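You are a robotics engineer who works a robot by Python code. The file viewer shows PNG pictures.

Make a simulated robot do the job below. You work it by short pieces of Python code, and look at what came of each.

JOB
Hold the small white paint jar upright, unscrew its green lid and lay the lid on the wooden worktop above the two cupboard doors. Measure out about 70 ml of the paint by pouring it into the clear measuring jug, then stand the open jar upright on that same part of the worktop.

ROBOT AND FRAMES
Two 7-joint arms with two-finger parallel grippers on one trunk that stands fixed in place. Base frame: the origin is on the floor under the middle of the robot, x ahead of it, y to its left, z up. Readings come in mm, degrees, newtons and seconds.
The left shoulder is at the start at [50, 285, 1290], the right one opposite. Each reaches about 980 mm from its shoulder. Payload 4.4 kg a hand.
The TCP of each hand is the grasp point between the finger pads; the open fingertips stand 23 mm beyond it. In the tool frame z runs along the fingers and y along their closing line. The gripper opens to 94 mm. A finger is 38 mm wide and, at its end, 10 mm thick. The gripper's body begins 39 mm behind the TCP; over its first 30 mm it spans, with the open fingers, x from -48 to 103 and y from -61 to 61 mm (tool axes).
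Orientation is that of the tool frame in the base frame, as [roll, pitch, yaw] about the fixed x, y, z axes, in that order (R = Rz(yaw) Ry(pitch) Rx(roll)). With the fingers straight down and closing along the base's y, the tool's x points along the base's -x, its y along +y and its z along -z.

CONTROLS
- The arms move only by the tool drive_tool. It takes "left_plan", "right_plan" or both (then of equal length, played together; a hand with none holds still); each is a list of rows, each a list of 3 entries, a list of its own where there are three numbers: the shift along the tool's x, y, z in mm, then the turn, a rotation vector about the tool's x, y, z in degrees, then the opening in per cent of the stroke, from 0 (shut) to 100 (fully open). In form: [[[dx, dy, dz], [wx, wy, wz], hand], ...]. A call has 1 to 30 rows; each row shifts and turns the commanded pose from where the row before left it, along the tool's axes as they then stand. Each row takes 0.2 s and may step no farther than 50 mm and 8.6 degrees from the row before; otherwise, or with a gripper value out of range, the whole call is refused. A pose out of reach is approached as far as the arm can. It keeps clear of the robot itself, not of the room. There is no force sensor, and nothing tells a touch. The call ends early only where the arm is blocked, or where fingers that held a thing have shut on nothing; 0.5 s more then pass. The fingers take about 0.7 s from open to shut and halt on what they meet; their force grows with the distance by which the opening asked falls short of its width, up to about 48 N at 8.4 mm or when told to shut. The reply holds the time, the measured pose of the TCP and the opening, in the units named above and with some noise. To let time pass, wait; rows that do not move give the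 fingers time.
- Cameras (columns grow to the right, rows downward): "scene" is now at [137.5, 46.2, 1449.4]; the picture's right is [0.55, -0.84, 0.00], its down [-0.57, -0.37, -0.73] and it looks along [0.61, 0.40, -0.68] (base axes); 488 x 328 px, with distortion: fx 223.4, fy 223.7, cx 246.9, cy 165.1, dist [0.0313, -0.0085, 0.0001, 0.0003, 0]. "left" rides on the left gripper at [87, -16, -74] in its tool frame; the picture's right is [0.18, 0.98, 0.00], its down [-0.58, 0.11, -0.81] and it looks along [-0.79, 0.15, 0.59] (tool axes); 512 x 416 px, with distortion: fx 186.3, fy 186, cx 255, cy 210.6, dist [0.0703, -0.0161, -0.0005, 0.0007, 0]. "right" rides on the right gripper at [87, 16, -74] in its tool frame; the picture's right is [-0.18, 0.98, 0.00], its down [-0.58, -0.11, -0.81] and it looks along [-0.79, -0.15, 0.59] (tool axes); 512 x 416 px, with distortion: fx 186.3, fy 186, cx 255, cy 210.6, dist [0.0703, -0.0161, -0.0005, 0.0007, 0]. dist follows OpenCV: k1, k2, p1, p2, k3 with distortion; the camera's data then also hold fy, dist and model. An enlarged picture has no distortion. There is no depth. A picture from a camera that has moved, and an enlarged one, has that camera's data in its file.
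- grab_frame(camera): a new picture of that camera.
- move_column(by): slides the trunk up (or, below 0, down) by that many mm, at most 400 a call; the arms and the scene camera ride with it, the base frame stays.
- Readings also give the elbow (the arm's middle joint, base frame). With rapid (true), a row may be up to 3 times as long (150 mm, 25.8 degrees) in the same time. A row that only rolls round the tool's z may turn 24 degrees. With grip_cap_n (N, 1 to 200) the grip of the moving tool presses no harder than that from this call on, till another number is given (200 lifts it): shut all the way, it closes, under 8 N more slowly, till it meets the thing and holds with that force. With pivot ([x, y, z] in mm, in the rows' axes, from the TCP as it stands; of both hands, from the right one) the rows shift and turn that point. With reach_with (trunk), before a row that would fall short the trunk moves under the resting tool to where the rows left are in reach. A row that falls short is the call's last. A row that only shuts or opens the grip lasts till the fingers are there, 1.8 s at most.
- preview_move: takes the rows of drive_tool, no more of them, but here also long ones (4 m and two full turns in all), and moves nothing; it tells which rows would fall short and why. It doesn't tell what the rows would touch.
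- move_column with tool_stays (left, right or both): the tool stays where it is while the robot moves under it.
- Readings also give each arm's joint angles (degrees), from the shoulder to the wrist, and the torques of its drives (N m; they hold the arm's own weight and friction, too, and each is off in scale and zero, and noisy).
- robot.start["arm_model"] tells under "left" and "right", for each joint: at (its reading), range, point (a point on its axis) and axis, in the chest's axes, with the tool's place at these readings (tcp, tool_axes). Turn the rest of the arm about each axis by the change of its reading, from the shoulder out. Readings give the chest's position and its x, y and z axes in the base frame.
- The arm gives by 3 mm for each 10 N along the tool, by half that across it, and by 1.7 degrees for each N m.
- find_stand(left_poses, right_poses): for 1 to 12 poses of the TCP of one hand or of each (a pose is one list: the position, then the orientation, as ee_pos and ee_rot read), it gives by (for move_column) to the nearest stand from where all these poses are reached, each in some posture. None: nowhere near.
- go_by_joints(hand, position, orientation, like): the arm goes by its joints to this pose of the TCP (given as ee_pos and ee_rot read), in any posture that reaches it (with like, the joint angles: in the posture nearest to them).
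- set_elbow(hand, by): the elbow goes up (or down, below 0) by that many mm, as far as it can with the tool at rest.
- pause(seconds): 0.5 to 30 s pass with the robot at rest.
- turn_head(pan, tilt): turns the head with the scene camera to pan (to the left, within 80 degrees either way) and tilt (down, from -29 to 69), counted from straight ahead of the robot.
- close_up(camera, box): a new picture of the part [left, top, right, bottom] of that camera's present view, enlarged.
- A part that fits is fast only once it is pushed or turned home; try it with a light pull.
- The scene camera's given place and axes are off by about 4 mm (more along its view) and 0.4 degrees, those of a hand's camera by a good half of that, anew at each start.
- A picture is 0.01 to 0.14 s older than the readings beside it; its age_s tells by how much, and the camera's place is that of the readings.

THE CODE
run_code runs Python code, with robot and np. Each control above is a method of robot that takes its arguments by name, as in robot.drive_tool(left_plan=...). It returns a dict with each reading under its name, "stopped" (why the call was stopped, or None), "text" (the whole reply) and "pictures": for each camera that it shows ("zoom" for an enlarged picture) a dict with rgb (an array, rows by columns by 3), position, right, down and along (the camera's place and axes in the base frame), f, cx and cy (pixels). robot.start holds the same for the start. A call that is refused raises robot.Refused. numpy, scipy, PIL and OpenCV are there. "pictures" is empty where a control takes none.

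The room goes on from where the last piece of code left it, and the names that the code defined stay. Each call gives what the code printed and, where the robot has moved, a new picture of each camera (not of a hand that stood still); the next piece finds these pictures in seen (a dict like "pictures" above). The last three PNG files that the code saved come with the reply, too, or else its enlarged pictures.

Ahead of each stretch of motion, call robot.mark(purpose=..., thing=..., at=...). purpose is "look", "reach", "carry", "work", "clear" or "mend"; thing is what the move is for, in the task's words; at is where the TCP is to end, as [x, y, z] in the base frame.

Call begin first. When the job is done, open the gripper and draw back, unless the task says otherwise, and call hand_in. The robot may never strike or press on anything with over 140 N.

Request:
begin()

```text
The code runs in /workdir/runs/start0.
t: 0.0
left_ee_pos: [349.2, 498.8, 1363.1]
left_ee_rot: [179.9, 0.0, -180.0]
left_finger_gap: 93.8
left_joint angles: [25.5, 108.7, 1.6, 121.4, 119.8, -103.7, 31.1]
left_joint torques: [5.33, 16.62, 9.27, -4.79, 0.0, -0.01, -0.12]
left_elbow: [9.6, 680.3, 1421.1]
right_ee_pos: [432.6, 7.9, 1393.0]
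right_ee_rot: [180.0, -0.1, -180.0]
right_finger_gap: 94.1
right_joint angles: [110.5, 15.0, -74.0, 101.5, -65.5, 105.7, -87.2]
right_joint torques: [25.29, 2.58, 9.57, -3.78, 0.09, 0.03, -0.19]
right_elbow: [434.5, -375.9, 1440.2]
trunk travel left (down, up): [-370.0, 194.0]
chest position: [0.3, 0.8, 1291.2]
chest axes: [[1.0, 0.0, 0.0], [0.0, 1.0, 0.0], [0.0, 0.0, 1.0]]
head pan, tilt: [33.3, 42.9]
at 0 s; pictures: scene, right, left
```

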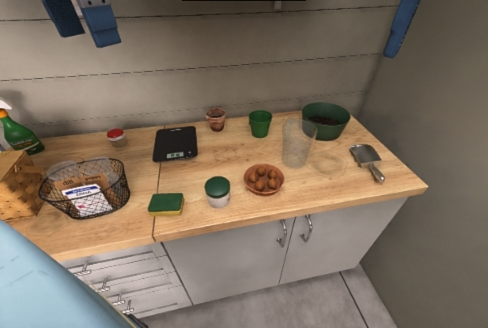

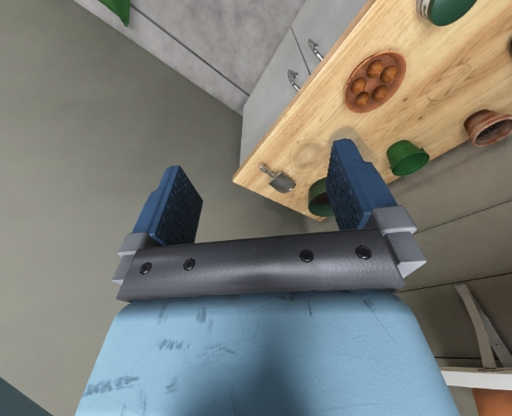

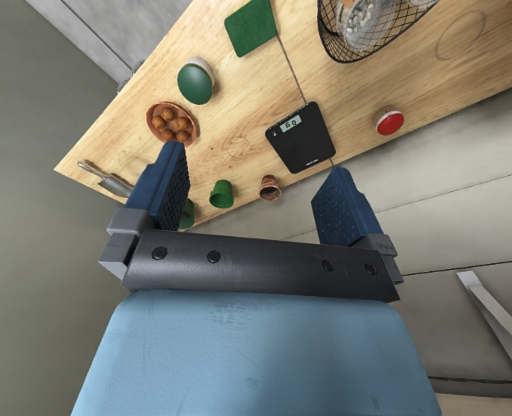

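```python
import pprint
s=robot.start
for k,v in s.items():
    if k!='pictures' and k!='text': print(k, v)
for c,p in s['pictures'].items():
    print(c,{k:v for k,v in p.items() if k!='rgb'})
r=robot.close_up(camera='scene',box=[140,90,380,250])
print({k:v for k,v in r['pictures']['zoom'].items() if k!='rgb'}, r['pictures']['zoom']['rgb'].shape)
r1=robot.close_up(camera='scene',box=[180,160,260,220])
r2=robot.close_up(camera='scene',box=[255,110,345,175])
```

```text
stopped None
t 0.0
left_ee_pos [349.2, 498.8, 1363.1]
left_ee_rot [179.9, 0.0, -180.0]
left_finger_gap 93.8
left_joint angles [25.5, 108.7, 1.6, 121.4, 119.8, -103.7, 31.1]
left_joint torques [5.33, 16.62, 9.27, -4.79, 0.0, -0.01, -0.12]
left_elbow [9.6, 680.3, 1421.1]
right_ee_pos [432.6, 7.9, 1393.0]
right_ee_rot [180.0, -0.1, -180.0]
right_finger_gap 94.1
right_joint angles [110.5, 15.0, -74.0, 101.5, -65.5, 105.7, -87.2]
right_joint torques [25.29, 2.58, 9.57, -3.78, 0.09, 0.03, -0.19]
right_elbow [434.5, -375.9, 1440.2]
trunk travel left (down, up) [-370.0, 194.0]
chest position [0.3, 0.8, 1291.2]
chest axes [[1.0, 0.0, 0.0], [0.0, 1.0, 0.0], [0.0, 0.0, 1.0]]
head pan, tilt [33.3, 42.9]
arm_model {'left': {'at': [25.49, 108.68, 1.61, 121.44, 119.85, -103.69, 31.1], 'range': [[-66.0, 170.0], [-23.0, 147.0], [-147.0, 147.0], [2.0, 144.0], [-164.0, 164.0], [-115.0, 115.0], [-172.0, 172.0]], 'point': [[50.0, 209.4, 0.0], [50.0, 285.0, 0.0], [32.6, 404.4, 36.4], [9.9, 682.7, 130.5], [123.4, 634.5, 170.5], [349.6, 498.0, 234.9], [349.6, 498.0, 179.9]], 'axis': [[0.0, -1.0, 0.0], [0.9026, 0.0, 0.4304], [0.1378, -0.9473, -0.2891], [0.433, 0.3201, -0.8427], [-0.8319, 0.5018, -0.2368], [-0.5165, -0.8563, 0.0], [-0.0001, 0.0, 1.0]], 'slides': [False, False, False, False, False, False, False], 'tcp': [349.7, 498.0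, 72.9], 'tool_axes': [[-1.0, 0.0, -0.0001], [0.0, 1.0, 0.0], [0.0001, 0.0, -1.0]]}, 'right': {'at': [110.46, 15.03, -74.01, 101.52, -65.47, 105.7, -87.22], 'range': [[-66.0, 170.0], [-23.0, 147.0], [-147.0, 147.0], [2.0, 144.0], [-164.0, 164.0], [-115.0, 115.0], [-172.0, 172.0]], 'point': [[50.0, -209.4, 0.0], [50.0, -285.0, 0.0], [164.0, -317.7, 42.5], [432.8, -375.3, 148.7], [445.2, -253.6, 191.3], [432.6, 7.9, 265.0], [432.6, 7.9, 210.0]], 'axis': [[0.0, -1.0, 0.0], [0.3495, 0.0, -0.9369], [0.9049, -0.2593, 0.3375], [-0.4029, -0.266, 0.8757], [-0.0462, 0.9615, 0.2708], [-0.9989, -0.0479, -0.0001], [0.0001, 0.0002, -1.0]], 'slides': [False, False, False, False, False, False, False], 'tcp': [432.6, 7.9, 103.0], 'tool_axes': [[-1.0, 0.0006, -0.0001], [0.0006, 1.0, 0.0002], [0.0001, 0.0002, -1.0]]}}
scene {'position': array([ 137.5,   46.2, 1449.4]), 'right': array([ 0.5497, -0.8353,  0.    ]), 'down': array([-0.5684, -0.3741, -0.7328]), 'along': array([ 0.6121,  0.4029, -0.6804]), 'f': 223.4, 'cx': 246.9, 'cy': 165.1, 'fy': 223.7, 'dist': array([ 0.0313, -0.0085,  0.0001,  0.0003,  0.    ]), 'model': 'radial', 'age_s': 0.124}
right {'position': array([ 346.3,   23.6, 1467.5]), 'right': array([ 1.848e-01,  9.828e-01, -1.000e-04]), 'down': array([ 0.5817, -0.1093,  0.806 ]), 'along': array([ 0.7922, -0.149 , -0.5918]), 'f': 186.3, 'cx': 255.0, 'cy': 210.6, 'fy': 186.0, 'dist': array([ 0.0703, -0.0161, -0.0005,  0.0007,  0.    ]), 'model': 'radial', 'age_s': 0.126}
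left {'position': array([ 262.3,  481.5, 1435.1]), 'right': array([-1.847e-01,  9.828e-01,  9.000e-04]), 'down': array([0.5806, 0.1083, 0.807 ]), 'along': array([ 0.793 ,  0.1495, -0.5906]), 'f': 186.3, 'cx': 255.0, 'cy': 210.6, 'fy': 186.0, 'dist': array([ 0.0703, -0.0161, -0.0005,  0.0007,  0.    ]), 'model': 'radial', 'age_s': 0.108}
{'position': array([ 137.5,   46.2, 1449.4]), 'right': array([ 0.5497, -0.8353,  0.    ]), 'down': array([-0.5684, -0.3741, -0.7328]), 'along': array([ 0.6121,  0.4029, -0.6804]), 'f': 458.1, 'cx': 217.8, 'cy': 153.7, 'age_s': 0.124} (327, 488, 3)
at 0 s; pictures: 002_zoom.png, 003_zoom.png, 004_zoom.png
```

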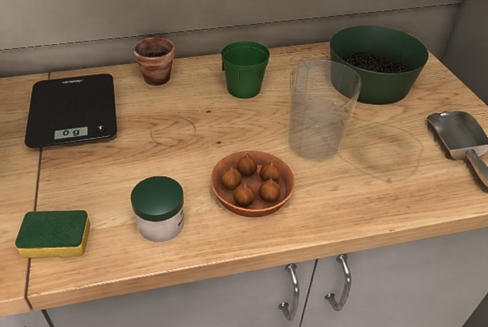

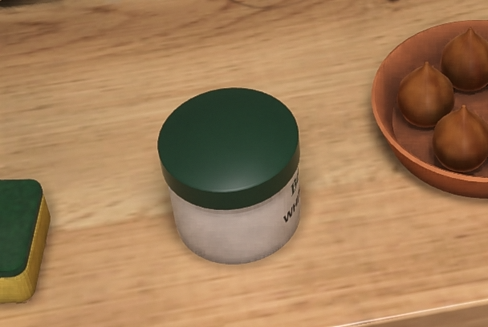

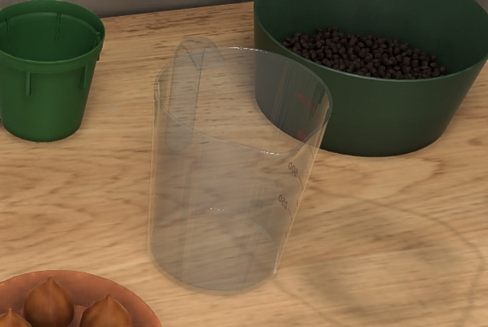

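```python
from PIL import Image, ImageDraw
import cv2
from scipy.spatial.transform import Rotation as Rot
from scipy.optimize import least_squares
def zoom(cam,box,name=None,scale=2):
    p=robot.close_up(camera=cam,box=box)['pictures']['zoom']
    if name:
        im=Image.fromarray(p['rgb']); im=im.resize((im.width*scale,im.height*scale),Image.BICUBIC); im.save(name)
    return p
def ray(p,u,v):
    if 'dist' in p:
        K=np.array([[p['f'],0,p['cx']],[0,p['fy'],p['cy']],[0,0,1]])
        x,y=cv2.undistortPoints(np.array([[[u,v]]],float),K,np.array(p['dist']))[0,0]
    else:
        x=(u-p['cx'])/p['f']; y=(v-p['cy'])/p.get('fy',p['f'])
    d=np.array(p['along'])+x*np.array(p['right'])+y*np.array(p['down'])
    return np.array(p['position'],float), d/np.linalg.norm(d)
def proj(p,X):
    X=np.atleast_2d(X)-p['position']
    z=X@p['along']; x=X@p['right']/z; y=X@p['down']/z
    if 'dist' in p:
        k1,k2,p1,p2,k3=p['dist']; r2=x*x+y*y; s=1+k1*r2+k2*r2*r2+k3*r2**3
        x,y=x*s+2*p1*x*y+p2*(r2+2*x*x), y*s+p1*(r2+2*y*y)+2*p2*x*y
    return np.c_[p['cx']+p['f']*x,p['cy']+p.get('fy',p['f'])*y]
def tri(*rays):
    A=np.zeros((3,3));b=np.zeros(3)
    for o,d in rays:
        M=np.eye(3)-np.outer(d,d);A+=M;b+=M@o
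    X=np.linalg.solve(A,b)
    return X,[float(np.linalg.norm(np.cross(X-o,d))) for o,d in rays]
def onz(p,u,v,z):
    o,d=ray(p,u,v); return o+d*(z-o[2])/d[2]
S_jar=zoom('scene',[176,164,258,219],'a.png')
L_jar=zoom('left',[155,45,241,115],'b.png')
L_all=zoom('left',[130,0,370,195],'c.png')
for p in (S_jar,L_jar,L_all): print({k:v for k,v in p.items() if k!='rgb'},p['rgb'].shape)
```

```text
{'position': array([ 137.5,   46.2, 1449.4]), 'right': array([ 0.5497, -0.8353,  0.    ]), 'down': array([-0.5684, -0.3741, -0.7328]), 'along': array([ 0.6121,  0.4029, -0.6804]), 'f': 1333.8, 'cx': 421.8, 'cy': 6.6, 'age_s': 0.124} (327, 488, 3)
{'position': array([ 262.3,  481.5, 1435.1]), 'right': array([-1.847e-01,  9.828e-01,  9.000e-04]), 'down': array([0.5806, 0.1083, 0.807 ]), 'along': array([ 0.793 ,  0.1495, -0.5906]), 'f': 1141.8, 'cx': 594.5, 'cy': 979.2, 'age_s': 0.108} (416, 512, 3)
{'position': array([ 262.3,  481.5, 1435.1]), 'right': array([-1.847e-01,  9.828e-01,  9.000e-04]), 'down': array([0.5806, 0.1083, 0.807 ]), 'along': array([ 0.793 ,  0.1495, -0.5906]), 'f': 407.7, 'cx': 266.5, 'cy': 437.9, 'age_s': 0.108} (416, 512, 3)
at 0 s; pictures: a.png, b.png, c.png
```

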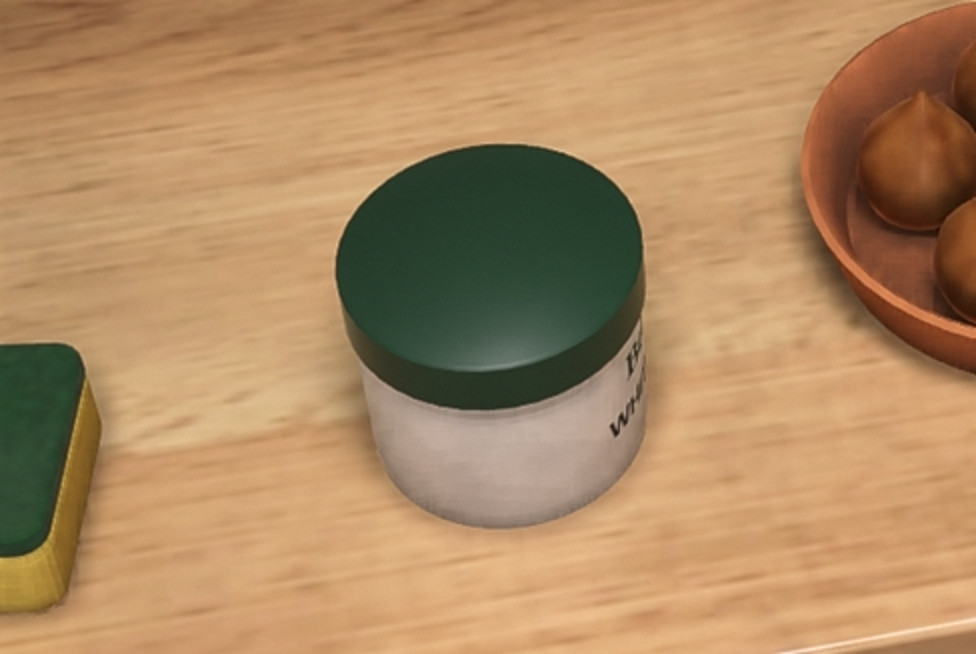

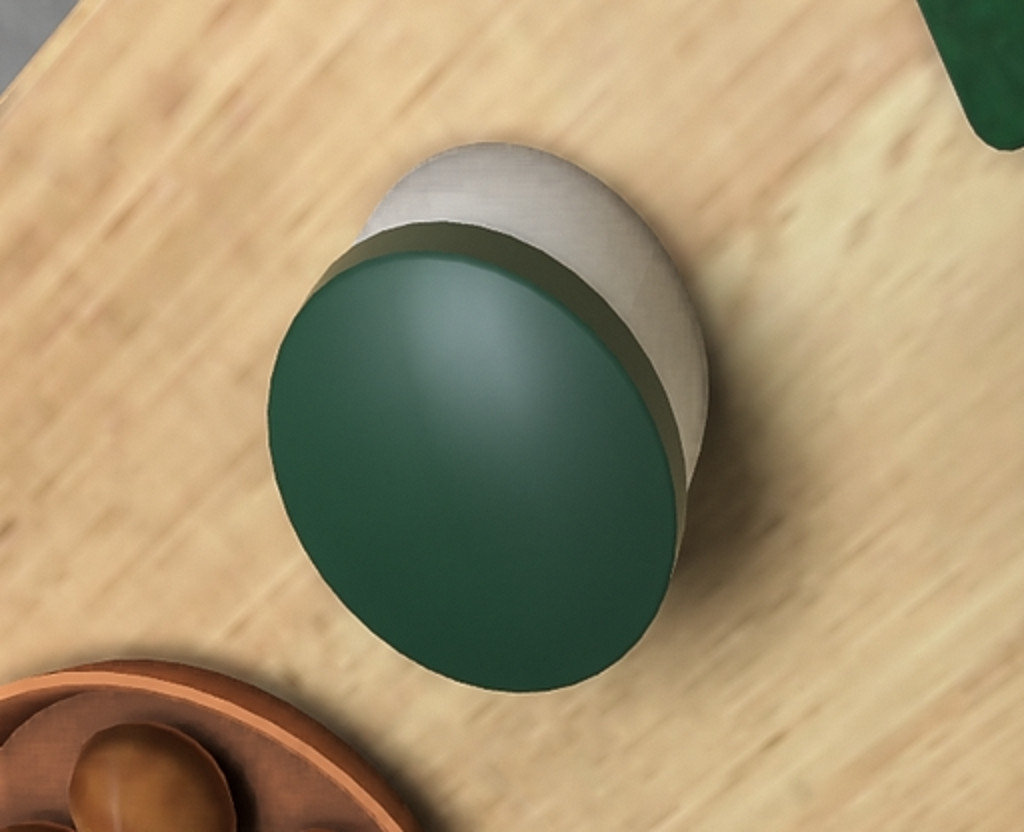

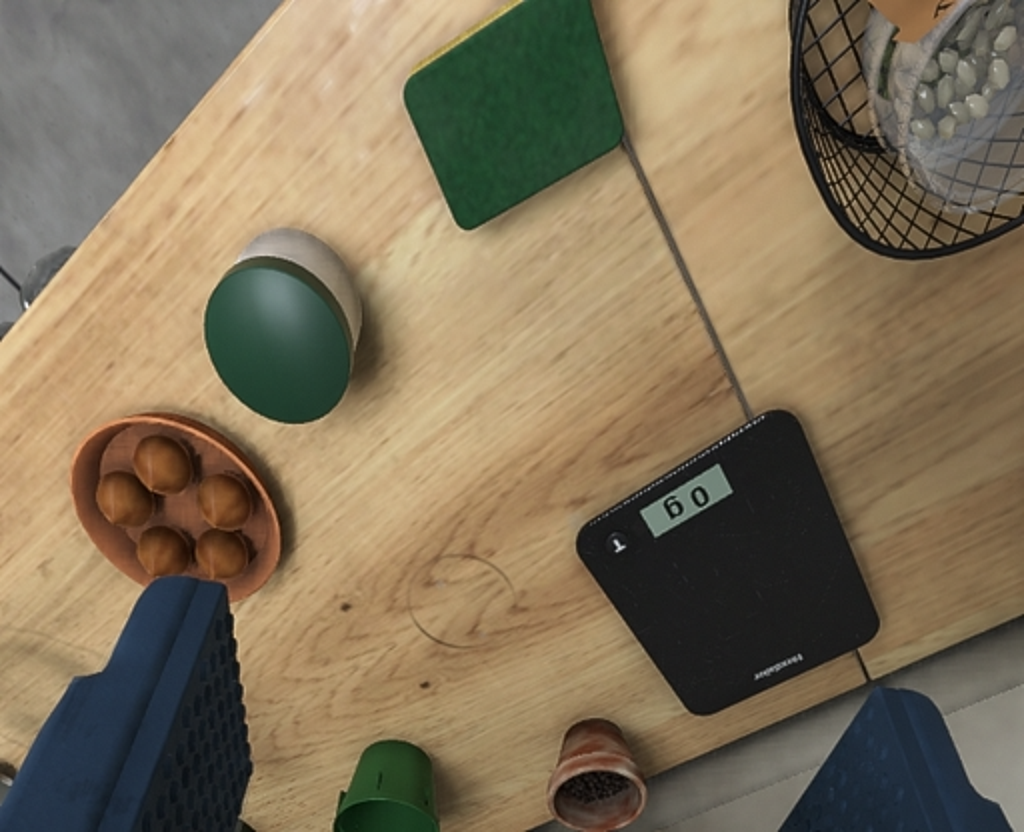

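```python
def fitcircle(obs,x0,fix=None):
    # obs: list of (pic, pts); params cx,cy,z,r
    def res(x):
        out=[]
        for p,pts in obs:
            for u,v in pts:
                X=onz(p,u,v,x[2]); out.append(np.hypot(*(X[:2]-x[:2]))-x[3])
        if fix:
            for i,val in fix.items(): out.append(100*(x[i]-val))
        return out
    r=least_squares(res,x0); return r.x, np.round(r.fun,1)
a=np.array([(336,268),(350,218),(410,165),(500,144),(580,162),(630,208),(642,250),(620,310),(560,356),(480,372),(400,354),(355,315)])/2
b=np.array([(268,415),(285,335),(340,275),(420,253),(500,272),(580,330),(645,415),(676,510),(665,600),(610,667),(520,692),(420,665),(340,595),(285,505)])/2
print(fitcircle([(S_jar,a),(L_jar,b)],[400,300,950,35]))
a2=np.array([(380,460),(410,498),(460,522),(510,528),(570,515),(620,480),(643,440)])/2
b2=np.array([(375,210),(420,165),(495,142),(570,165),(640,220),(690,300),(708,370)])/2
print(fitcircle([(S_jar,a2),(L_jar,b2)],[400,300,900,35]))
a3=np.array([(352,350),(385,383),(430,403),(485,410),(550,398),(600,370),(635,325)])/2
b3=np.array([(360,242),(400,225),(445,220),(520,240),(590,290),(650,365),(683,450)])/2
print(fitcircle([(S_jar,a3),(L_jar,b3)],[400,300,900,35]))
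S_jug=zoom('scene',[255,113,341,171],'a.png')
R_all=zoom('right',[230,0,512,230],'b.png')
S_all=zoom('scene',[140,85,430,279],'c.png')
```

```text
(array([477.37972501, 378.76274693, 931.81665984,  39.20101313]), array([ 1.6,  1.5,  0.8, -0.5, -1.6, -1.6, -0.8,  0.4,  1.5,  1.4,  1.1,
        0.7,  0.1, -0.1, -0.7, -1.1, -1.6, -2.4, -1.7, -0.3,  0.6,  0.7,
        0.8,  1. ,  0. ,  0.2]))
(array([-16809.80393664,   4927.04921184,   1447.10768676,  17637.00702324]), array([-0.1, -0.1, -0.1, -0. ,  0. ,  0.1,  0.1, -0.3, -0. ,  0.2,  0.2,
        0.2, -0. , -0.3]))
(array([-141145.57567272,   38881.01083239,    1448.03411409,
        146523.77174475]), array([-0.1, -0.1, -0. , -0. ,  0. ,  0.1,  0.1, -0.1,  0. ,  0.1,  0.2,
        0.1, -0. , -0.3]))
at 0 s; pictures: a.png, b.png, c.png
```

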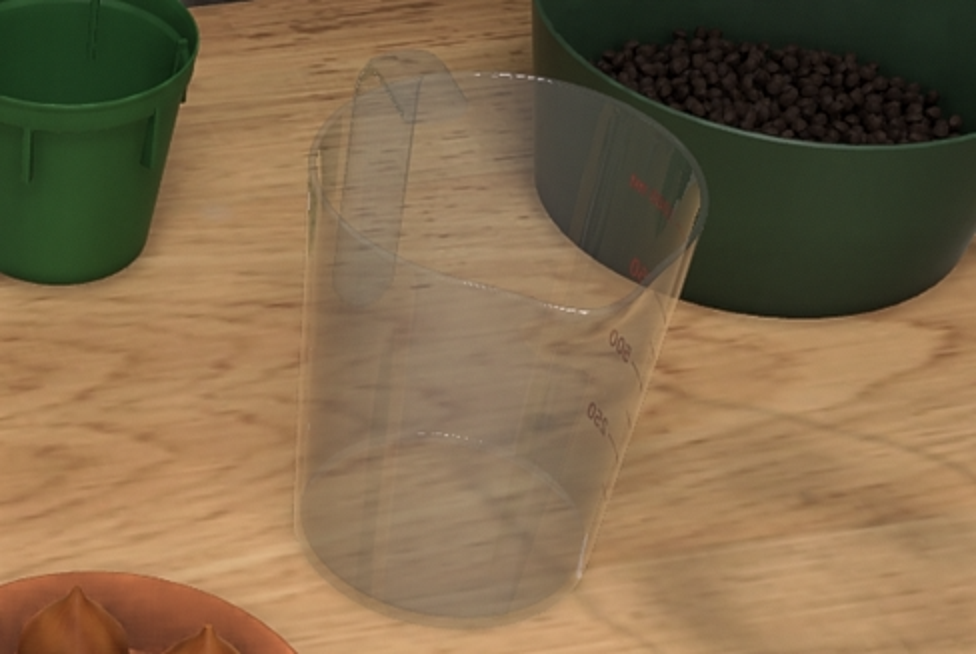

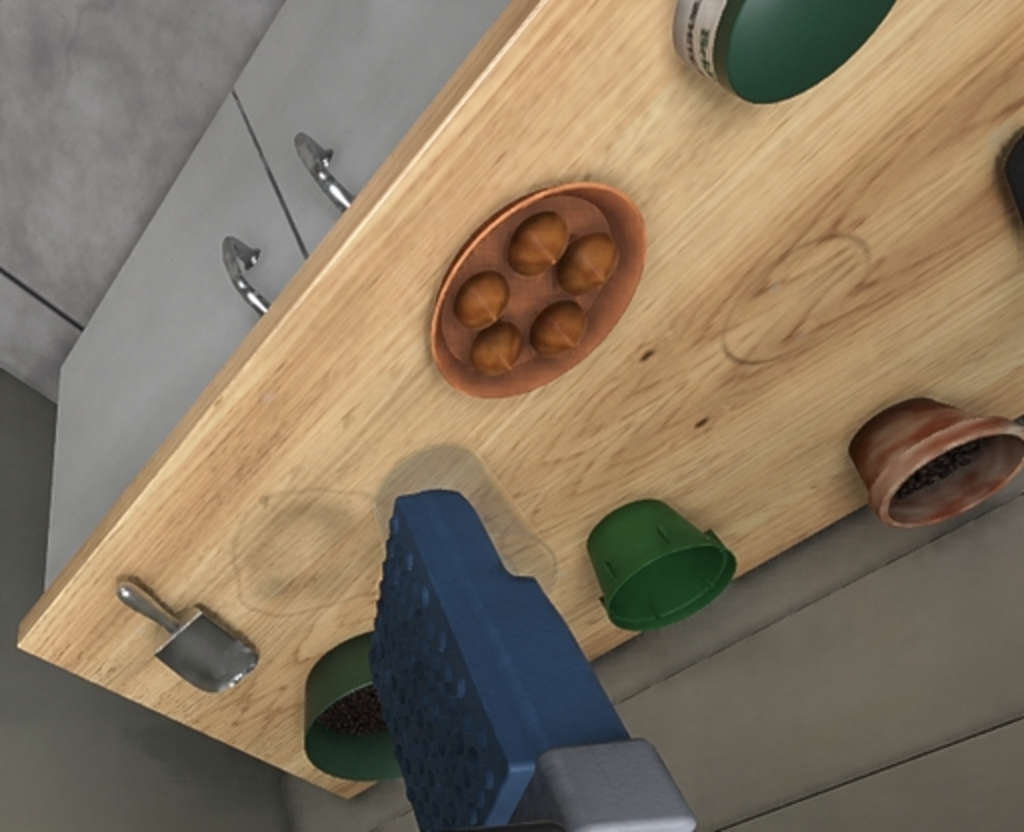

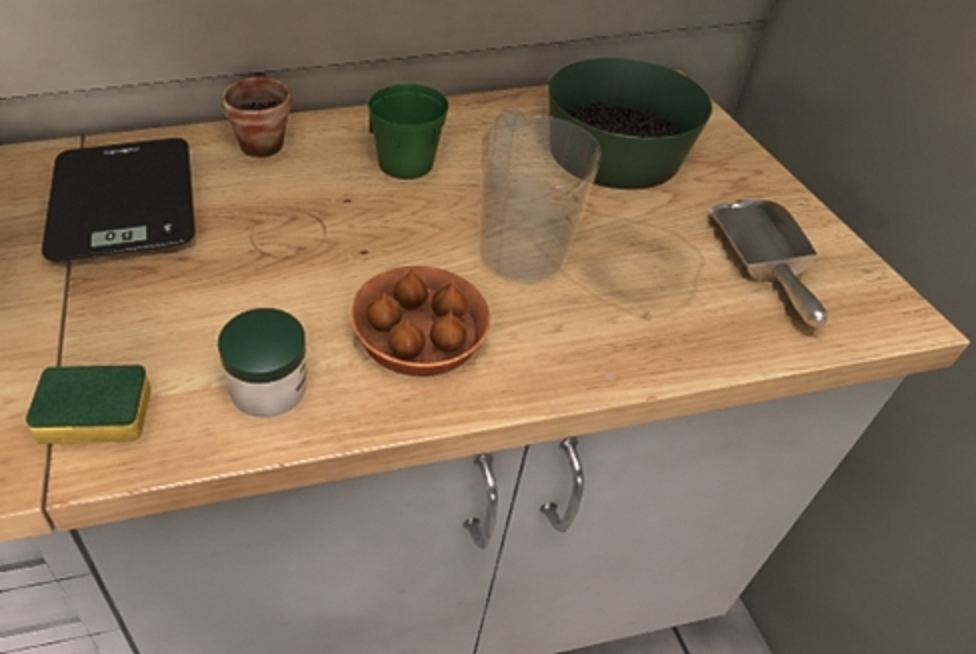

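```python
def R2(p,u,v): return ray(p,(u-0.5)/2,(v-0.5)/2)
for s_,r_,l_ in [((363,253),(647,355),(346,607)),((347,201),(701,424),(424,685))]:
    print(tri(R2(S_all,*s_),R2(R_all,*r_),R2(L_all,*l_)), tri(R2(R_all,*r_),R2(L_all,*l_)))
print('corner',tri(R2(S_all,968,343),R2(R_all,19,647)))
print(tri(R2(S_all,167,229),R2(L_all,617,545)))
def topview(p,z,name=None,x0=200,x1=1100,y0=-350,y1=850,s=1.0):
    xs=np.arange(x1,x0,-1/s); ys=np.arange(y1,y0,-1/s)
    Y,X=np.meshgrid(ys,xs)
    P=np.c_[X.ravel(),Y.ravel(),np.full(X.size,z)]
    uv=proj(p,P).astype(np.float32)
    im=cv2.remap(p['rgb'],uv[:,0].reshape(X.shape),uv[:,1].reshape(X.shape),cv2.INTER_CUBIC)
    im=Image.fromarray(im); d=ImageDraw.Draw(im)
    for x in range(int(np.ceil(x0/100)*100),x1,100):
        d.line([(0,(x1-x)*s),(im.width,(x1-x)*s)],fill=(0,0,255)); d.text((2,(x1-x)*s),str(x),fill=(255,255,0))
    for y in range(int(np.ceil(y0/100)*100),y1,100):
        d.line([((y1-y)*s,0),((y1-y)*s,im.height)],fill=(0,0,255)); d.text(((y1-y)*s+2,2),str(y),fill=(255,255,0))
    if name: im.save(name)
    return im
```

```text
(array([691.71982835, 407.41352441, 863.78596977]), [2.6631695779902183, 2.27034803179098, 0.8313713565121919]) (array([693.52063717, 406.53641354, 861.99400316]), [0.741008297295721, 0.7410082972955959])
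(array([761.45907569, 476.71357002, 865.38573284]), [3.137962823676669, 2.9257215235666783, 1.4164649265144384]) (array([763.86830413, 475.95673396, 863.19964478]), [1.4191173446592762, 1.4191173446594687])
corner (array([ 920.71867507, -187.3894418 ,  860.01770458]), [0.05416629856624531, 0.054166298566158316])
(array([578.36670854, 603.79749787, 891.43283374]), [2.237489091456512, 2.2374890914565877])
at 0 s; pictures: none, as the robot has not moved
```

```python
ZT=862
topview(s['pictures']['scene'],ZT,'a.png',x0=100,x1=1300,y0=-350,y1=950,s=0.8)
print('jar base',fitcircle([(S_jar,a2)],[477,378,ZT,35],{2:ZT}),fitcircle([(L_jar,b2)],[477,378,ZT,35],{2:ZT}))
for z in (920,925,930,935):
  print('top',z,fitcircle([(S_jar,a)],[477,378,z,35],{2:z})[0],fitcircle([(L_jar,b)],[477,378,z,35],{2:z})[0])
for z in (905,910,915):
  print('lidbottom',z,fitcircle([(S_jar,a3)],[477,378,z,35],{2:z})[0],fitcircle([(L_jar,b3)],[477,378,z,35],{2:z})[0])
jb=np.array([(297,530),(320,575),(380,610),(450,627),(520,620),(570,595),(586,555)])/2
print('jug base',fitcircle([(S_jug,jb)],[760,250,ZT,45],{2:ZT}))
jt=np.array([(313,160),(335,115),(480,75),(540,78),(620,105),(680,148),(707,200),(330,215),(380,255),(450,283),(510,298)])/2
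for z in (990,1000,1010,1020,1030):
  print('jug top',fitcircle([(S_jug,jt)],[760,250,z,55],{2:z}))
```

```text
jar base (array([477.59739248, 380.24200779, 862.0000001 ,  37.89013009]), array([ 0.3, -0.2, -0.4,  0. ,  0.4,  0.2, -0.3,  0. ])) (array([479.83759517, 378.03339993, 862.00000004,  37.55330862]), array([-0. , -0.2,  0.4, -0.1, -0.2, -0.1,  0.1,  0. ]))
top 920 [483.7379544  386.65911548 920.00000071  40.4340752 ] [483.68214875 376.01313101 920.00000062  39.84699769]
top 925 [480.46785664 383.44359682 925.0000007   40.05218934] [481.53322477 377.03707654 925.00000062  39.46020874]
top 930 [477.19775887 380.22807819 930.00000069  39.67030348] [479.38430079 378.06102207 930.00000061  39.07341979]
top 935 [473.9276611  377.01255956 935.00000069  39.28841762] [477.23537645 379.08496739 935.0000006   38.68663081]
lidbottom 905 [483.52771587 386.90223696 905.00000005  40.8393194 ] [483.73779275 375.71647727 905.00000007  40.65407899]
lidbottom 910 [480.34965082 383.77308332 910.00000005  40.46423373] [481.64915122 376.71424672 910.00000006  40.27062244]
lidbottom 915 [477.17158589 380.64392988 915.00000005  40.08914821] [479.56050958 377.71201622 915.00000006  39.88716578]
jug base (array([793.8644063 , 256.36143093, 862.00000048,  50.77133633]), array([-0.1,  0.8, -0.8, -0.2,  0. ,  1. , -0.7,  0. ]))
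jug top (array([819.03236881, 264.3340419 , 990.00000186,  63.47462936]), array([-0.9,  0.3, -0.2,  1.6, -0. , -1. , -0.6, -0.2, -0.4, -0.4,  1.9,
        0. ]))
jug top (array([ 804.19709738,  259.58580416, 1000.00000182,   62.09294392]), array([-0.8,  0.3, -0.2,  1.5, -0. , -1. , -0.6, -0.2, -0.4, -0.4,  1.8,
        0. ]))
jug top (array([ 789.36182596,  254.83756644, 1010.00000178,   60.71125847]), array([-0.8,  0.3, -0.2,  1.5, -0. , -1. , -0.6, -0.2, -0.4, -0.4,  1.8,
        0. ]))
jug top (array([ 774.52655438,  250.08932877, 1020.00000174,   59.32957302]), array([-0.8,  0.3, -0.2,  1.5, -0. , -0.9, -0.6, -0.2, -0.4, -0.4,  1.7,
        0. ]))
jug top (array([ 759.69128314,  245.34109097, 1030.0000017 ,   57.94788758]), array([-0.8,  0.3, -0.2,  1.4, -0. , -0.9, -0.5, -0.2, -0.4, -0.4,  1.7,
        0. ]))
at 0 s; pictures: a.png
```

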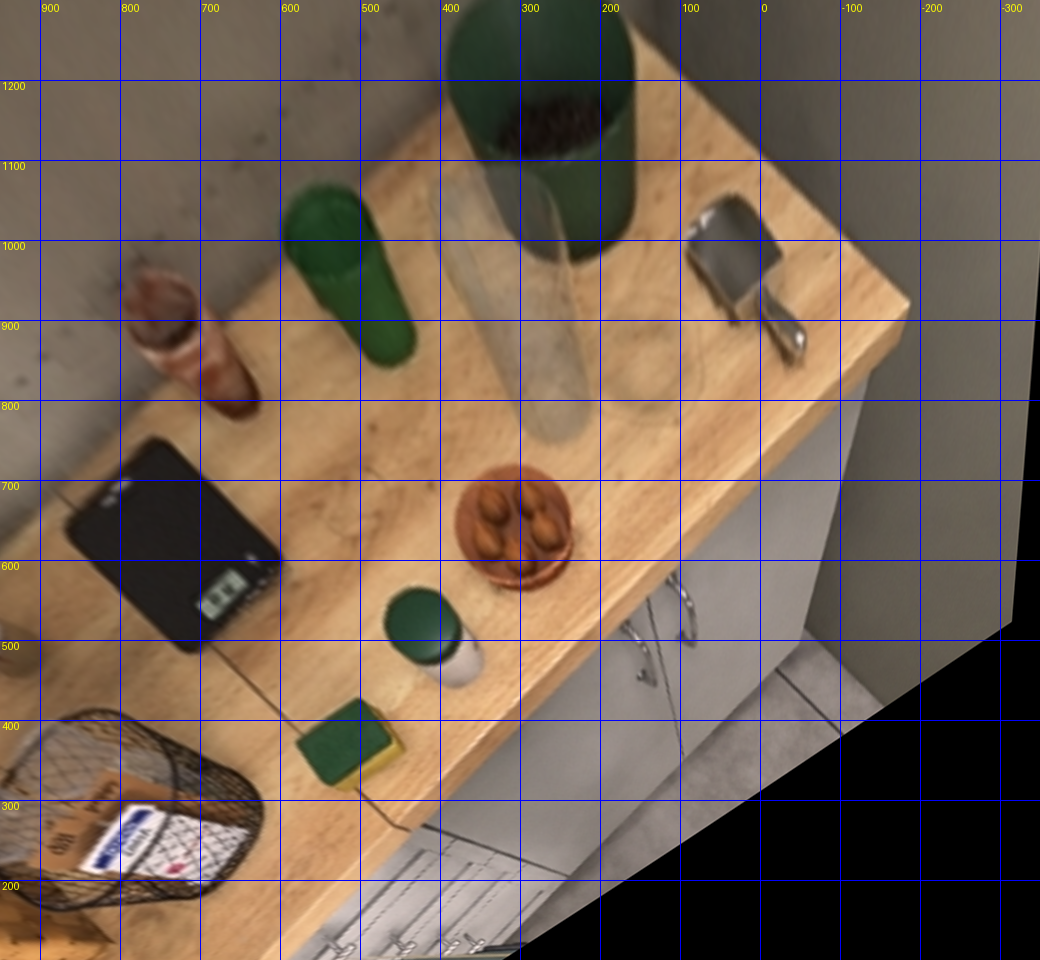

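```python
robot.mark(purpose='look',thing='the grippers and the room above the worktop',at=[349,499,1363])
r=robot.turn_head(pan=30,tilt=2)
print(r['text'])
H=robot.grab_frame(camera='scene')['pictures']['scene']
print({k:v for k,v in H.items() if k!='rgb'})
print(proj(H,np.array([r['left_ee_pos'],r['right_ee_pos']])))
st0=r
```

```text
t: 1.5
left_ee_pos: [349.2, 498.8, 1363.1]
left_ee_rot: [179.9, 0.0, -180.0]
left_finger_gap: 93.8
left_joint angles: [25.5, 108.7, 1.6, 121.4, 119.9, -103.7, 31.1]
left_joint torques: [5.71, 16.46, 9.18, -4.73, -0.02, -0.04, -0.08]
left_elbow: [9.6, 680.3, 1421.1]
right_ee_pos: [432.6, 7.9, 1393.0]
right_ee_rot: [180.0, -0.1, -180.0]
right_finger_gap: 94.1
right_joint angles: [110.5, 15.0, -74.0, 101.5, -65.5, 105.7, -87.2]
right_joint torques: [24.93, 1.81, 10.01, -4.11, 0.04, 0.16, -0.08]
right_elbow: [434.5, -375.9, 1440.2]
trunk travel left (down, up): [-370.0, 194.0]
chest position: [0.3, 0.8, 1291.2]
chest axes: [[1.0, 0.0, 0.0], [0.0, 1.0, 0.0], [0.0, 0.0, 1.0]]
head pan, tilt: [30.0, 2.1]
{'position': array([ 147.1,   46.1, 1514.9]), 'right': array([ 0.5007, -0.8656,  0.    ]), 'down': array([-0.031 , -0.0179, -0.9994]), 'along': array([ 0.8651,  0.5004, -0.0358]), 'f': 223.4, 'cx': 246.9, 'cy': 165.1, 'fy': 223.7, 'dist': array([ 0.0313, -0.0085,  0.0001,  0.0003,  0.    ]), 'model': 'radial', 'age_s': 0.105}
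[[ 84.78621385 241.83594236]
 [419.7280876  276.83453371]]
at 1 s; pictures: scene
```

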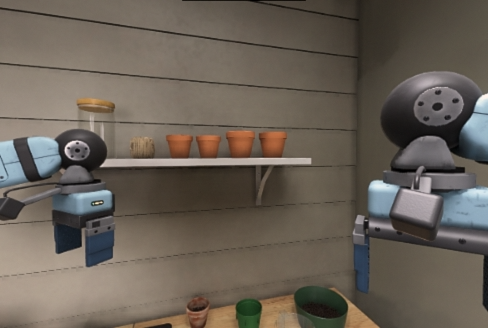

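```python
def pose(r,h):
    return np.array(r[h+'_ee_pos'],float), Rot.from_euler('xyz',r[h+'_ee_rot'],degrees=True).as_matrix()
def overlay(p,lines,name,scale=2,col=(255,0,0)):
    im=Image.fromarray(p['rgb']); im=im.resize((im.width*scale,im.height*scale),Image.BICUBIC); d=ImageDraw.Draw(im)
    for i,L in enumerate(lines):
        c=col
        if isinstance(L,tuple): L,c=L
        uv=(proj(p,np.array(L,float))+0.5)*scale-0.5
        d.line([tuple(x) for x in uv],fill=c)
    im.save(name)
GL=zoom('scene',[0,120,170,280],'a.png')
GR=zoom('scene',[330,60,488,328],'b.png')
P,Rm=pose(st0,'left')
def T(P,Rm,pts): return P+np.array(pts,float)@Rm.T
lines=[]
for y in (-47,47):
    lines.append(T(P,Rm,[[-19,y,23],[19,y,23],[19,y,-39],[-19,y,-39],[-19,y,23]]))
for z in (-39,-69):
    lines.append((T(P,Rm,[[-48,-61,z],[103,-61,z],[103,61,z],[-48,61,z],[-48,-61,z]]),(0,255,0)))
lines.append((T(P,Rm,[[0,0,0],[0,0,-162]]),(255,255,0)))
overlay(GL,lines,'c.png',3)
```

```text
at 1 s; pictures: a.png, b.png, c.png
```

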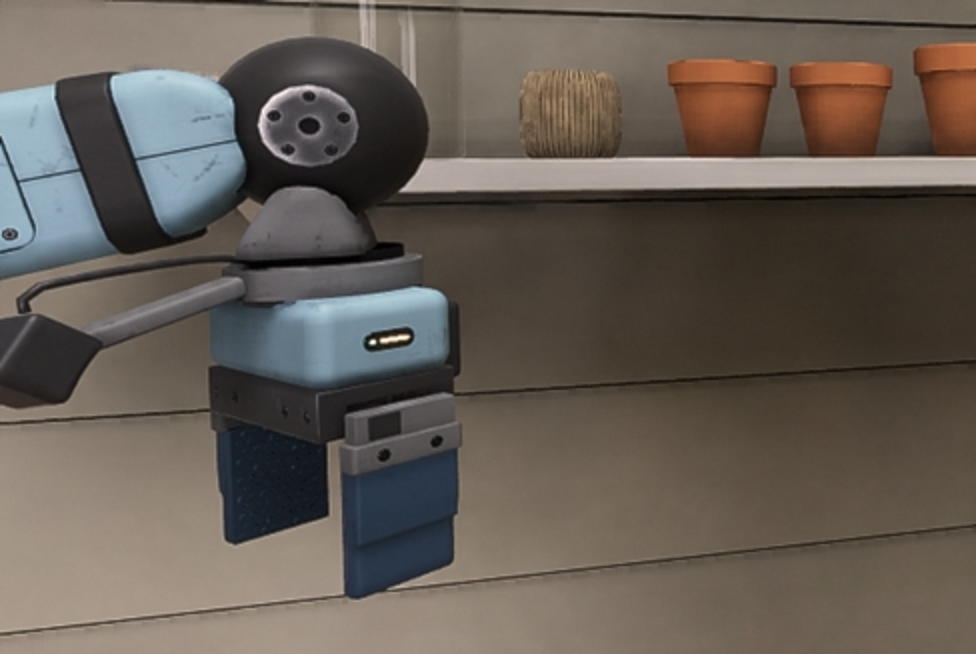

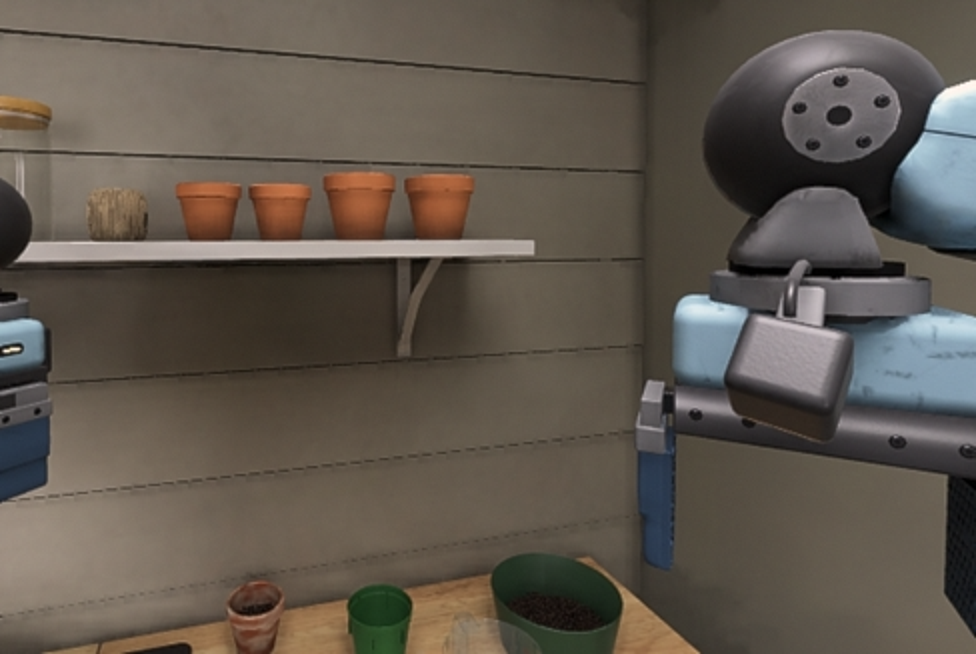

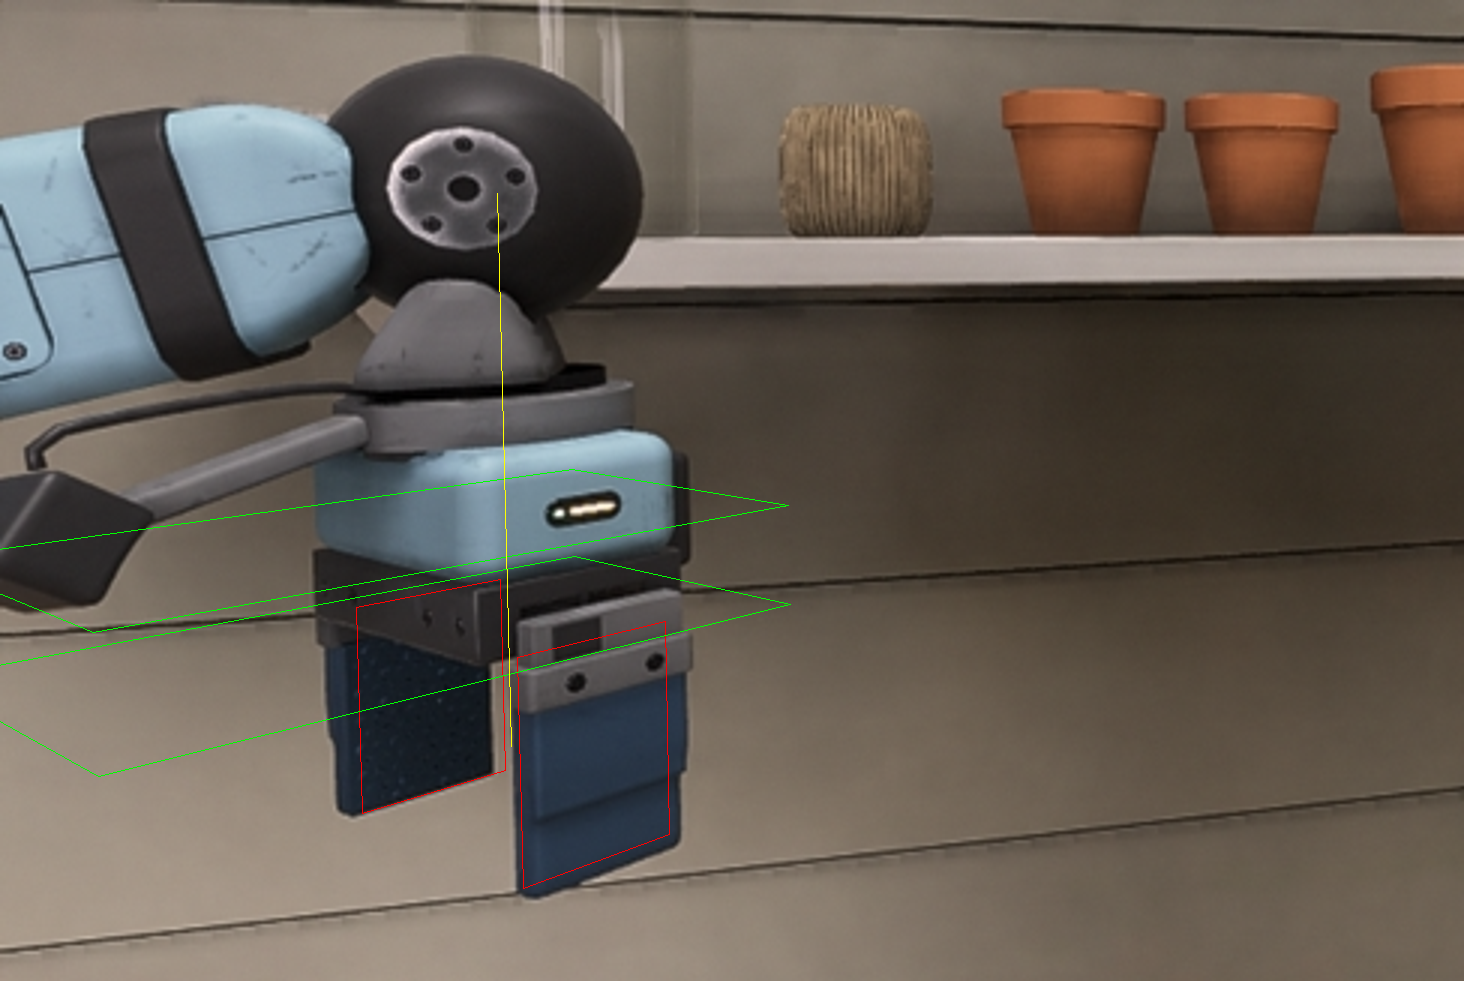

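```python
def toolplane(p,u,v,P,Rm,ax,val,sc=3):
    o,d=ray(p,(u+0.5)/sc-0.5,(v+0.5)/sc-0.5); o=Rm.T@(o-P); d=Rm.T@d
    return np.round(o+d*(val-o[ax])/d[ax],1)
print('box', toolplane(GL,690,457,P,Rm,0,-48),toolplane(GL,690,560,P,Rm,0,-48))
for n,uv in dict(rail_bl=(480,665),rail_tl=(478,590),rail_tr=(682,548),blue_tr=(670,440),blue_tl=(470,450)).items(): print(n,toolplane(GL,*uv,P,Rm,1,-47))
for n,uv in dict(ring_r=(634,390),ring_rb=(634,425),ball_r=(642,190),ball_t=(480,55)).items(): print(n,toolplane(GL,*uv,P,Rm,1,0))
for n,uv in dict(cam_b=(98,604),cam_r=(152,516),cam_t=(55,472),cam_l=(0,590)).items(): print(n,toolplane(GL,*uv,P,Rm,1,-30))
Pr,Rr=pose(st0,'right')
for n,uv in dict(cam_tl=(752,312),cam_tr=(853,335),cam_br=(835,440),cam_bl=(727,400)).items(): print(n,toolplane(GR,*uv,Pr,Rr,0,100,2))
for n,uv in dict(f_tip=(645,565),f_tipin=(675,565),f_top=(645,380),f_out=(637,440),rail_b=(677,432),rail_t=(677,385),blue_t=(680,295)).items(): print(n,toolplane(GR,*uv,Pr,Rr,0,22,2))
for n,uv in dict(ring_l=(711,290),ring_r=(932,290),ball_l=(704,135),ball_t=(830,30)).items(): print(n,toolplane(GR,*uv,Pr,Rr,0,0,2))
# shelf
Ls=s['pictures']['left'];Rs=s['pictures']['right']
print('bracket bottom',tri(R2(GR,404,355),ray(Rs,460,286)))
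print('wall line',onz(S_all,84/2,135/2,ZT),onz(S_all,683/2,70/2,ZT))
print('front edge',onz(S_all,45/2,508/2,ZT),onz(S_all,968/2,343/2,ZT))
AM=s['arm_model']
def fk(h,q,chest=np.array([0.3,0.8,1291.2]),full=False):
    m=AM[h]; Rt=np.eye(3); t=np.zeros(3); pts=[]
    for i in range(7):
        ax=np.array(m['axis'][i]); ax/=np.linalg.norm(ax); p=np.array(m['point'][i])
        pts.append(Rt@p+t+chest)
        Ri=Rot.from_rotvec(ax*np.radians(q[i]-m['at'][i])).as_matrix()
        t=Rt@(p-Ri@p)+t; Rt=Rt@Ri
    Pp=Rt@np.array(m['tcp'])+t+chest; Ro=Rt@np.array(m['tool_axes']).T
    return (Pp,Ro,np.array(pts)) if full else (Pp,Ro)
for h in ('left','right'):
    Pp,Ro,pts=fk(h,np.zeros(7),full=True); print(h,np.round(Pp),np.round(Ro,2),np.round(pts))
```

```text
box [-48.   -9.9 -79.3] [-48.   -8.7 -46.2]
rail_bl [ 27.7 -47.  -39.3]
rail_tl [ 27.7 -47.  -58.9]
rail_tr [-24.2 -47.  -59.3]
blue_tr [-21.4 -47.  -91.2]
blue_tl [ 28.7 -47.  -95.3]
ring_r [ -36.6    0.  -101.3]
ring_rb [-36.4   0.  -90.3]
ball_r [ -40.3    0.  -164. ]
ball_t [   3.6    0.  -201.5]
cam_b [ 94.2 -30.  -68.6]
cam_r [ 84.8 -30.  -86.6]
cam_t [100.2 -30.  -99. ]
cam_l [109.1 -30.  -75.1]
cam_tl [ 100.    24.5 -101.2]
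cam_tr [100.    2.7 -96.7]
cam_br [100.    5.7 -68.6]
cam_bl [100.   29.9 -75.7]
f_tip [22.  55.2 20.3]
f_tipin [22.  43.7 16.9]
f_top [ 22.   56.5 -60.8]
f_out [ 22.   59.2 -34.1]
rail_b [ 22.   44.  -40.3]
rail_t [ 22.   44.3 -60.2]
blue_t [ 22.   43.9 -98.2]
ring_l [  0.   32.4 -99.1]
ring_r [   0.   -39.  -102.5]
ball_l [   0.    36.3 -167.5]
ball_t [   0.    -6.5 -205.3]
bracket bottom (array([1065.64188767,  516.57366734, 1297.44128192]), [0.5891474561613855, 0.5891474561612694])
wall line [685.30994994 874.78784696 862.        ] [1336.58122796  226.37069108  862.        ]
front edge [270.36525028 456.30407094 862.        ] [ 917.58238782 -187.13385403  862.        ]
left [ 50. 286. 309.] [[-1.  0.  0.]
 [ 0.  1. -0.]
 [-0. -0. -1.]] [[  50.  210. 1291.]
 [  50.  286. 1291.]
 [  50.  286. 1165.]
 [  70.  286.  871.]
 [  50.  286.  743.]
 [  50.  286.  471.]
 [  50.  286.  416.]]
right [  50. -284.  309.] [[-1. -0. -0.]
 [-0.  1.  0.]
 [ 0.  0. -1.]] [[  50. -209. 1291.]
 [  50. -284. 1291.]
 [  50. -284. 1165.]
 [  70. -284.  871.]
 [  50. -284.  743.]
 [  50. -284.  471.]
 [  50. -284.  416.]]
at 1 s; pictures: none, as the robot has not moved
```

```python
def Rdown(yaw):  # fingers down, tool x (camera side) points to heading yaw
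    c,s_=np.cos(np.radians(yaw)),np.sin(np.radians(yaw))
    x=np.array([c,s_,0]); z=np.array([0,0,-1.]); return np.c_[x,np.cross(z,x),z]
def Rside(head,pitch=0):
    c,s_=np.cos(np.radians(head)),np.sin(np.radians(head)); p=np.radians(pitch)
    f=np.array([c,s_,0]); up=np.array([0,0,1.])
    z=f*np.cos(p)-up*np.sin(p); x=f*np.sin(p)+up*np.cos(p); return np.c_[x,np.cross(z,x),z]
def hv(h): return np.array([np.cos(np.radians(h)),np.sin(np.radians(h)),0])
def rpy(R): return Rot.from_matrix(R).as_euler('xyz',degrees=True)
def ik(h,P,R,q0,chest=np.array([0.3,0.8,1291.2]),w=0.02):
    rg=np.array(AM[h]['range']); q0=np.clip(np.array(q0,float),rg[:,0]+1.1,rg[:,1]-1.1)
    def res(q):
        p,r=fk(h,q,chest); return np.r_[p-P,3*Rot.from_matrix(r@R.T).as_rotvec(degrees=True),w*(q-q0)]
    o=least_squares(res,q0,bounds=(rg[:,0]+1,rg[:,1]-1)); return o.x,np.linalg.norm(o.fun[:6])
def rows_from(P,R,poses):
    out=[]
    for (p,r,g) in poses:
        out.append([[float(v) for v in R.T@(p-P)],[float(v) for v in Rot.from_matrix(R.T@r).as_rotvec(degrees=True)],float(g)]); P,R=p,r
    return out
def slerp(R0,R1,t): return R0@Rot.from_rotvec(t*Rot.from_matrix(R0.T@R1).as_rotvec()).as_matrix()
def ease(n,a=0.25):
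    t=(np.arange(n)+0.5)/n; v=np.minimum(1,np.minimum(t,1-t)/a); return np.cumsum(v)/v.sum()
def bez(pts,t):
    pts=[np.array(p,float) for p in pts]
    while len(pts)>1: pts=[(1-t)*a_+t*b_ for a_,b_ in zip(pts[:-1],pts[1:])]
    return pts[0]
def chk(rows): return len(rows),round(max(np.linalg.norm(r[0]) for r in rows),1),round(max(np.linalg.norm(r[1]) for r in rows),2)
def simq(h,poses,q,every=3):
    for i,(p,r,g) in enumerate(poses):
        q,e=ik(h,p,r,q)
        if i%every==0 or i==len(poses)-1: print(i,np.round(q),round(e,1),'elbow',np.round(fk(h,q,full=True)[2][3]))
    return q
JAR=np.array([478.8,378.8,ZT])
PL,RL=pose(st0,'left');PR,RR=pose(st0,'right')
qL=st0['left_joint angles'];qR=st0['right_joint angles']
n=22
Lp=[(bez([PL,JAR+[0,0,330],JAR+[0,0,170]],t),Rdown(180-140*t),100) for t in ease(n)]
q=simq('left',Lp,qL)
q=simq('left',[(JAR+[0,0,79],Rdown(40),100),(np.array([520,290,1020.]),Rdown(-20),0)],q,1)
print(robot.preview_move(left_plan=rows_from(PL,RL,Lp))['text'])
for hd in (60,75,90):
    Hc=np.array([520,290,965.])
    Rp=[(PR+(Hc-hv(hd)*170-PR)*t,slerp(RR,Rside(hd),t),100) for t in ease(n)]
    print('head',hd,chk(rows_from(PR,RR,Rp)))
    q=simq('right',Rp,qR,5)
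    more=[(Hc-hv(hd)*10,Rside(hd),100),(np.array([794,256,1070.])-hv(hd-10)*75,Rside(hd-10,0),100),(np.array([794,256,1045.])-hv(hd-10)*75,Rside(hd-10,60),100)]
    q=simq('right',more,q,1)
    print(robot.preview_move(right_plan=rows_from(PR,RR,Rp+more))['text'])
```

```text
0 [  25.  108.    2.  122.  120. -103.   31.] 0.0 elbow [  11.  684. 1420.]
3 [ 15. 108.   7. 123. 118. -99.  22.] 0.0 elbow [  34.  684. 1426.]
6 [ -3. 112.  16. 125. 114. -87.   1.] 0.0 elbow [  79.  674. 1450.]
9 [-20. 116.  21. 124. 110. -76. -20.] 0.0 elbow [ 132.  660. 1465.]
12 [-33. 120.  25. 123. 106. -68. -42.] 0.0 elbow [ 183.  646. 1464.]
15 [-44. 123.  28. 121. 101. -61. -64.] 0.0 elbow [ 226.  633. 1450.]
18 [-51. 125.  28. 120.  96. -56. -82.] 0.0 elbow [ 255.  625. 1433.]
21 [-53. 125.  28. 119.  95. -54. -88.] 0.0 elbow [ 263.  622. 1427.]
0 [-65. 131.  26. 115.  88. -44. -83.] 0.0 elbow [ 312.  598. 1394.]
1 [ -63.  138.   38.  114.   97.  -53. -140.] 0.0 elbow [ 344.  557. 1423.]
every row is in reach
head 60 (22, np.float64(27.1), np.float64(8.37))
0 [110.  15. -74. 102. -65. 105. -87.] 0.0 elbow [ 434. -376. 1437.]
5 [ 99.  19. -75. 109. -70.  85. -69.] 0.0 elbow [ 448. -406. 1356.]
10 [ 78.  25. -79. 117. -92.  50. -42.] 0.0 elbow [ 431. -444. 1211.]
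15 [  39.   21.  -69.  115. -139.   30.  -12.] 0.0 elbow [ 307. -414.  984.]
20 [  12.    8.  -55.  106. -157.   15.   -8.] 0.0 elbow [ 145. -330.  884.]
21 [  11.    8.  -55.  105. -157.   15.   -8.] 0.0 elbow [ 141. -327.  883.]
0 [  23.  -10.  -57.   79. -157.   10.   -9.] 0.0 elbow [ 222. -196.  918.]
1 [  50.   -6.  -54.   61. -143.    8.   -2.] 0.0 elbow [ 375. -222. 1032.]
2 [  68.  -15.  -58.   44. -132.   67.   -0.] 0.0 elbow [ 425. -158. 1148.]
every row is in reach
head 75 (22, np.float64(27.0), np.float64(7.79))
0 [110.  15. -74. 102. -65. 105. -87.] 0.0 elbow [ 434. -376. 1437.]
5 [ 98.  19. -75. 106. -67.  87. -73.] 0.0 elbow [ 449. -403. 1355.]
10 [ 77.  25. -77. 111. -78.  55. -57.] 0.0 elbow [ 432. -441. 1211.]
15 [ 54.  25. -79. 108. -93.  22. -45.] 0.0 elbow [ 368. -442. 1066.]
20 [ 34.  19. -70.  99. -84.   8. -59.] 0.0 elbow [ 279. -400.  958.]
21 [ 32.  18. -69.  99. -83.   8. -60.] 0.0 elbow [ 274. -397.  953.]
0 [ 54.  -1. -91.  75. -99. -10. -25.] 0.1 elbow [ 388. -259. 1042.]
1 [  81.   -2. -111.   52. -111.  -24.   24.] 0.0 elbow [ 463. -251. 1216.]
2 [ 83. -13. -97.  35. -79.  53. -20.] 0.0 elbow [ 452. -170. 1243.]
every row is in reach
head 90 (22, np.float64(27.3), np.float64(7.25))
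0 [110.  15. -74. 102. -65. 105. -87.] 0.0 elbow [ 434. -376. 1437.]
5 [ 98.  18. -75. 104. -66.  90. -77.] 0.0 elbow [ 451. -397. 1354.]
10 [ 78.  22. -76. 104. -69.  63. -68.] 0.0 elbow [ 438. -426. 1210.]
15 [ 54.  21. -72.  97. -66.  39. -72.] 0.0 elbow [ 375. -420. 1061.]
20 [ 36.  15. -63.  88. -57.  33. -84.] 0.0 elbow [ 298. -376.  964.]
21 [ 35.  15. -62.  87. -57.  32. -85.] 0.0 elbow [ 296. -374.  962.]
0 [ 39.  -5. -66.  69. -59.  29. -87.] 0.0 elbow [ 319. -228.  973.]
1 [ 62. -11. -50.  33. -49.  46. -94.] 0.0 elbow [ 417. -192. 1107.]
2 [ 81. -22. -88.  12. -74.  63. -52.] 1.3 elbow [ 428. -108. 1234.]
every row is in reach
at 1 s; pictures: scene
```

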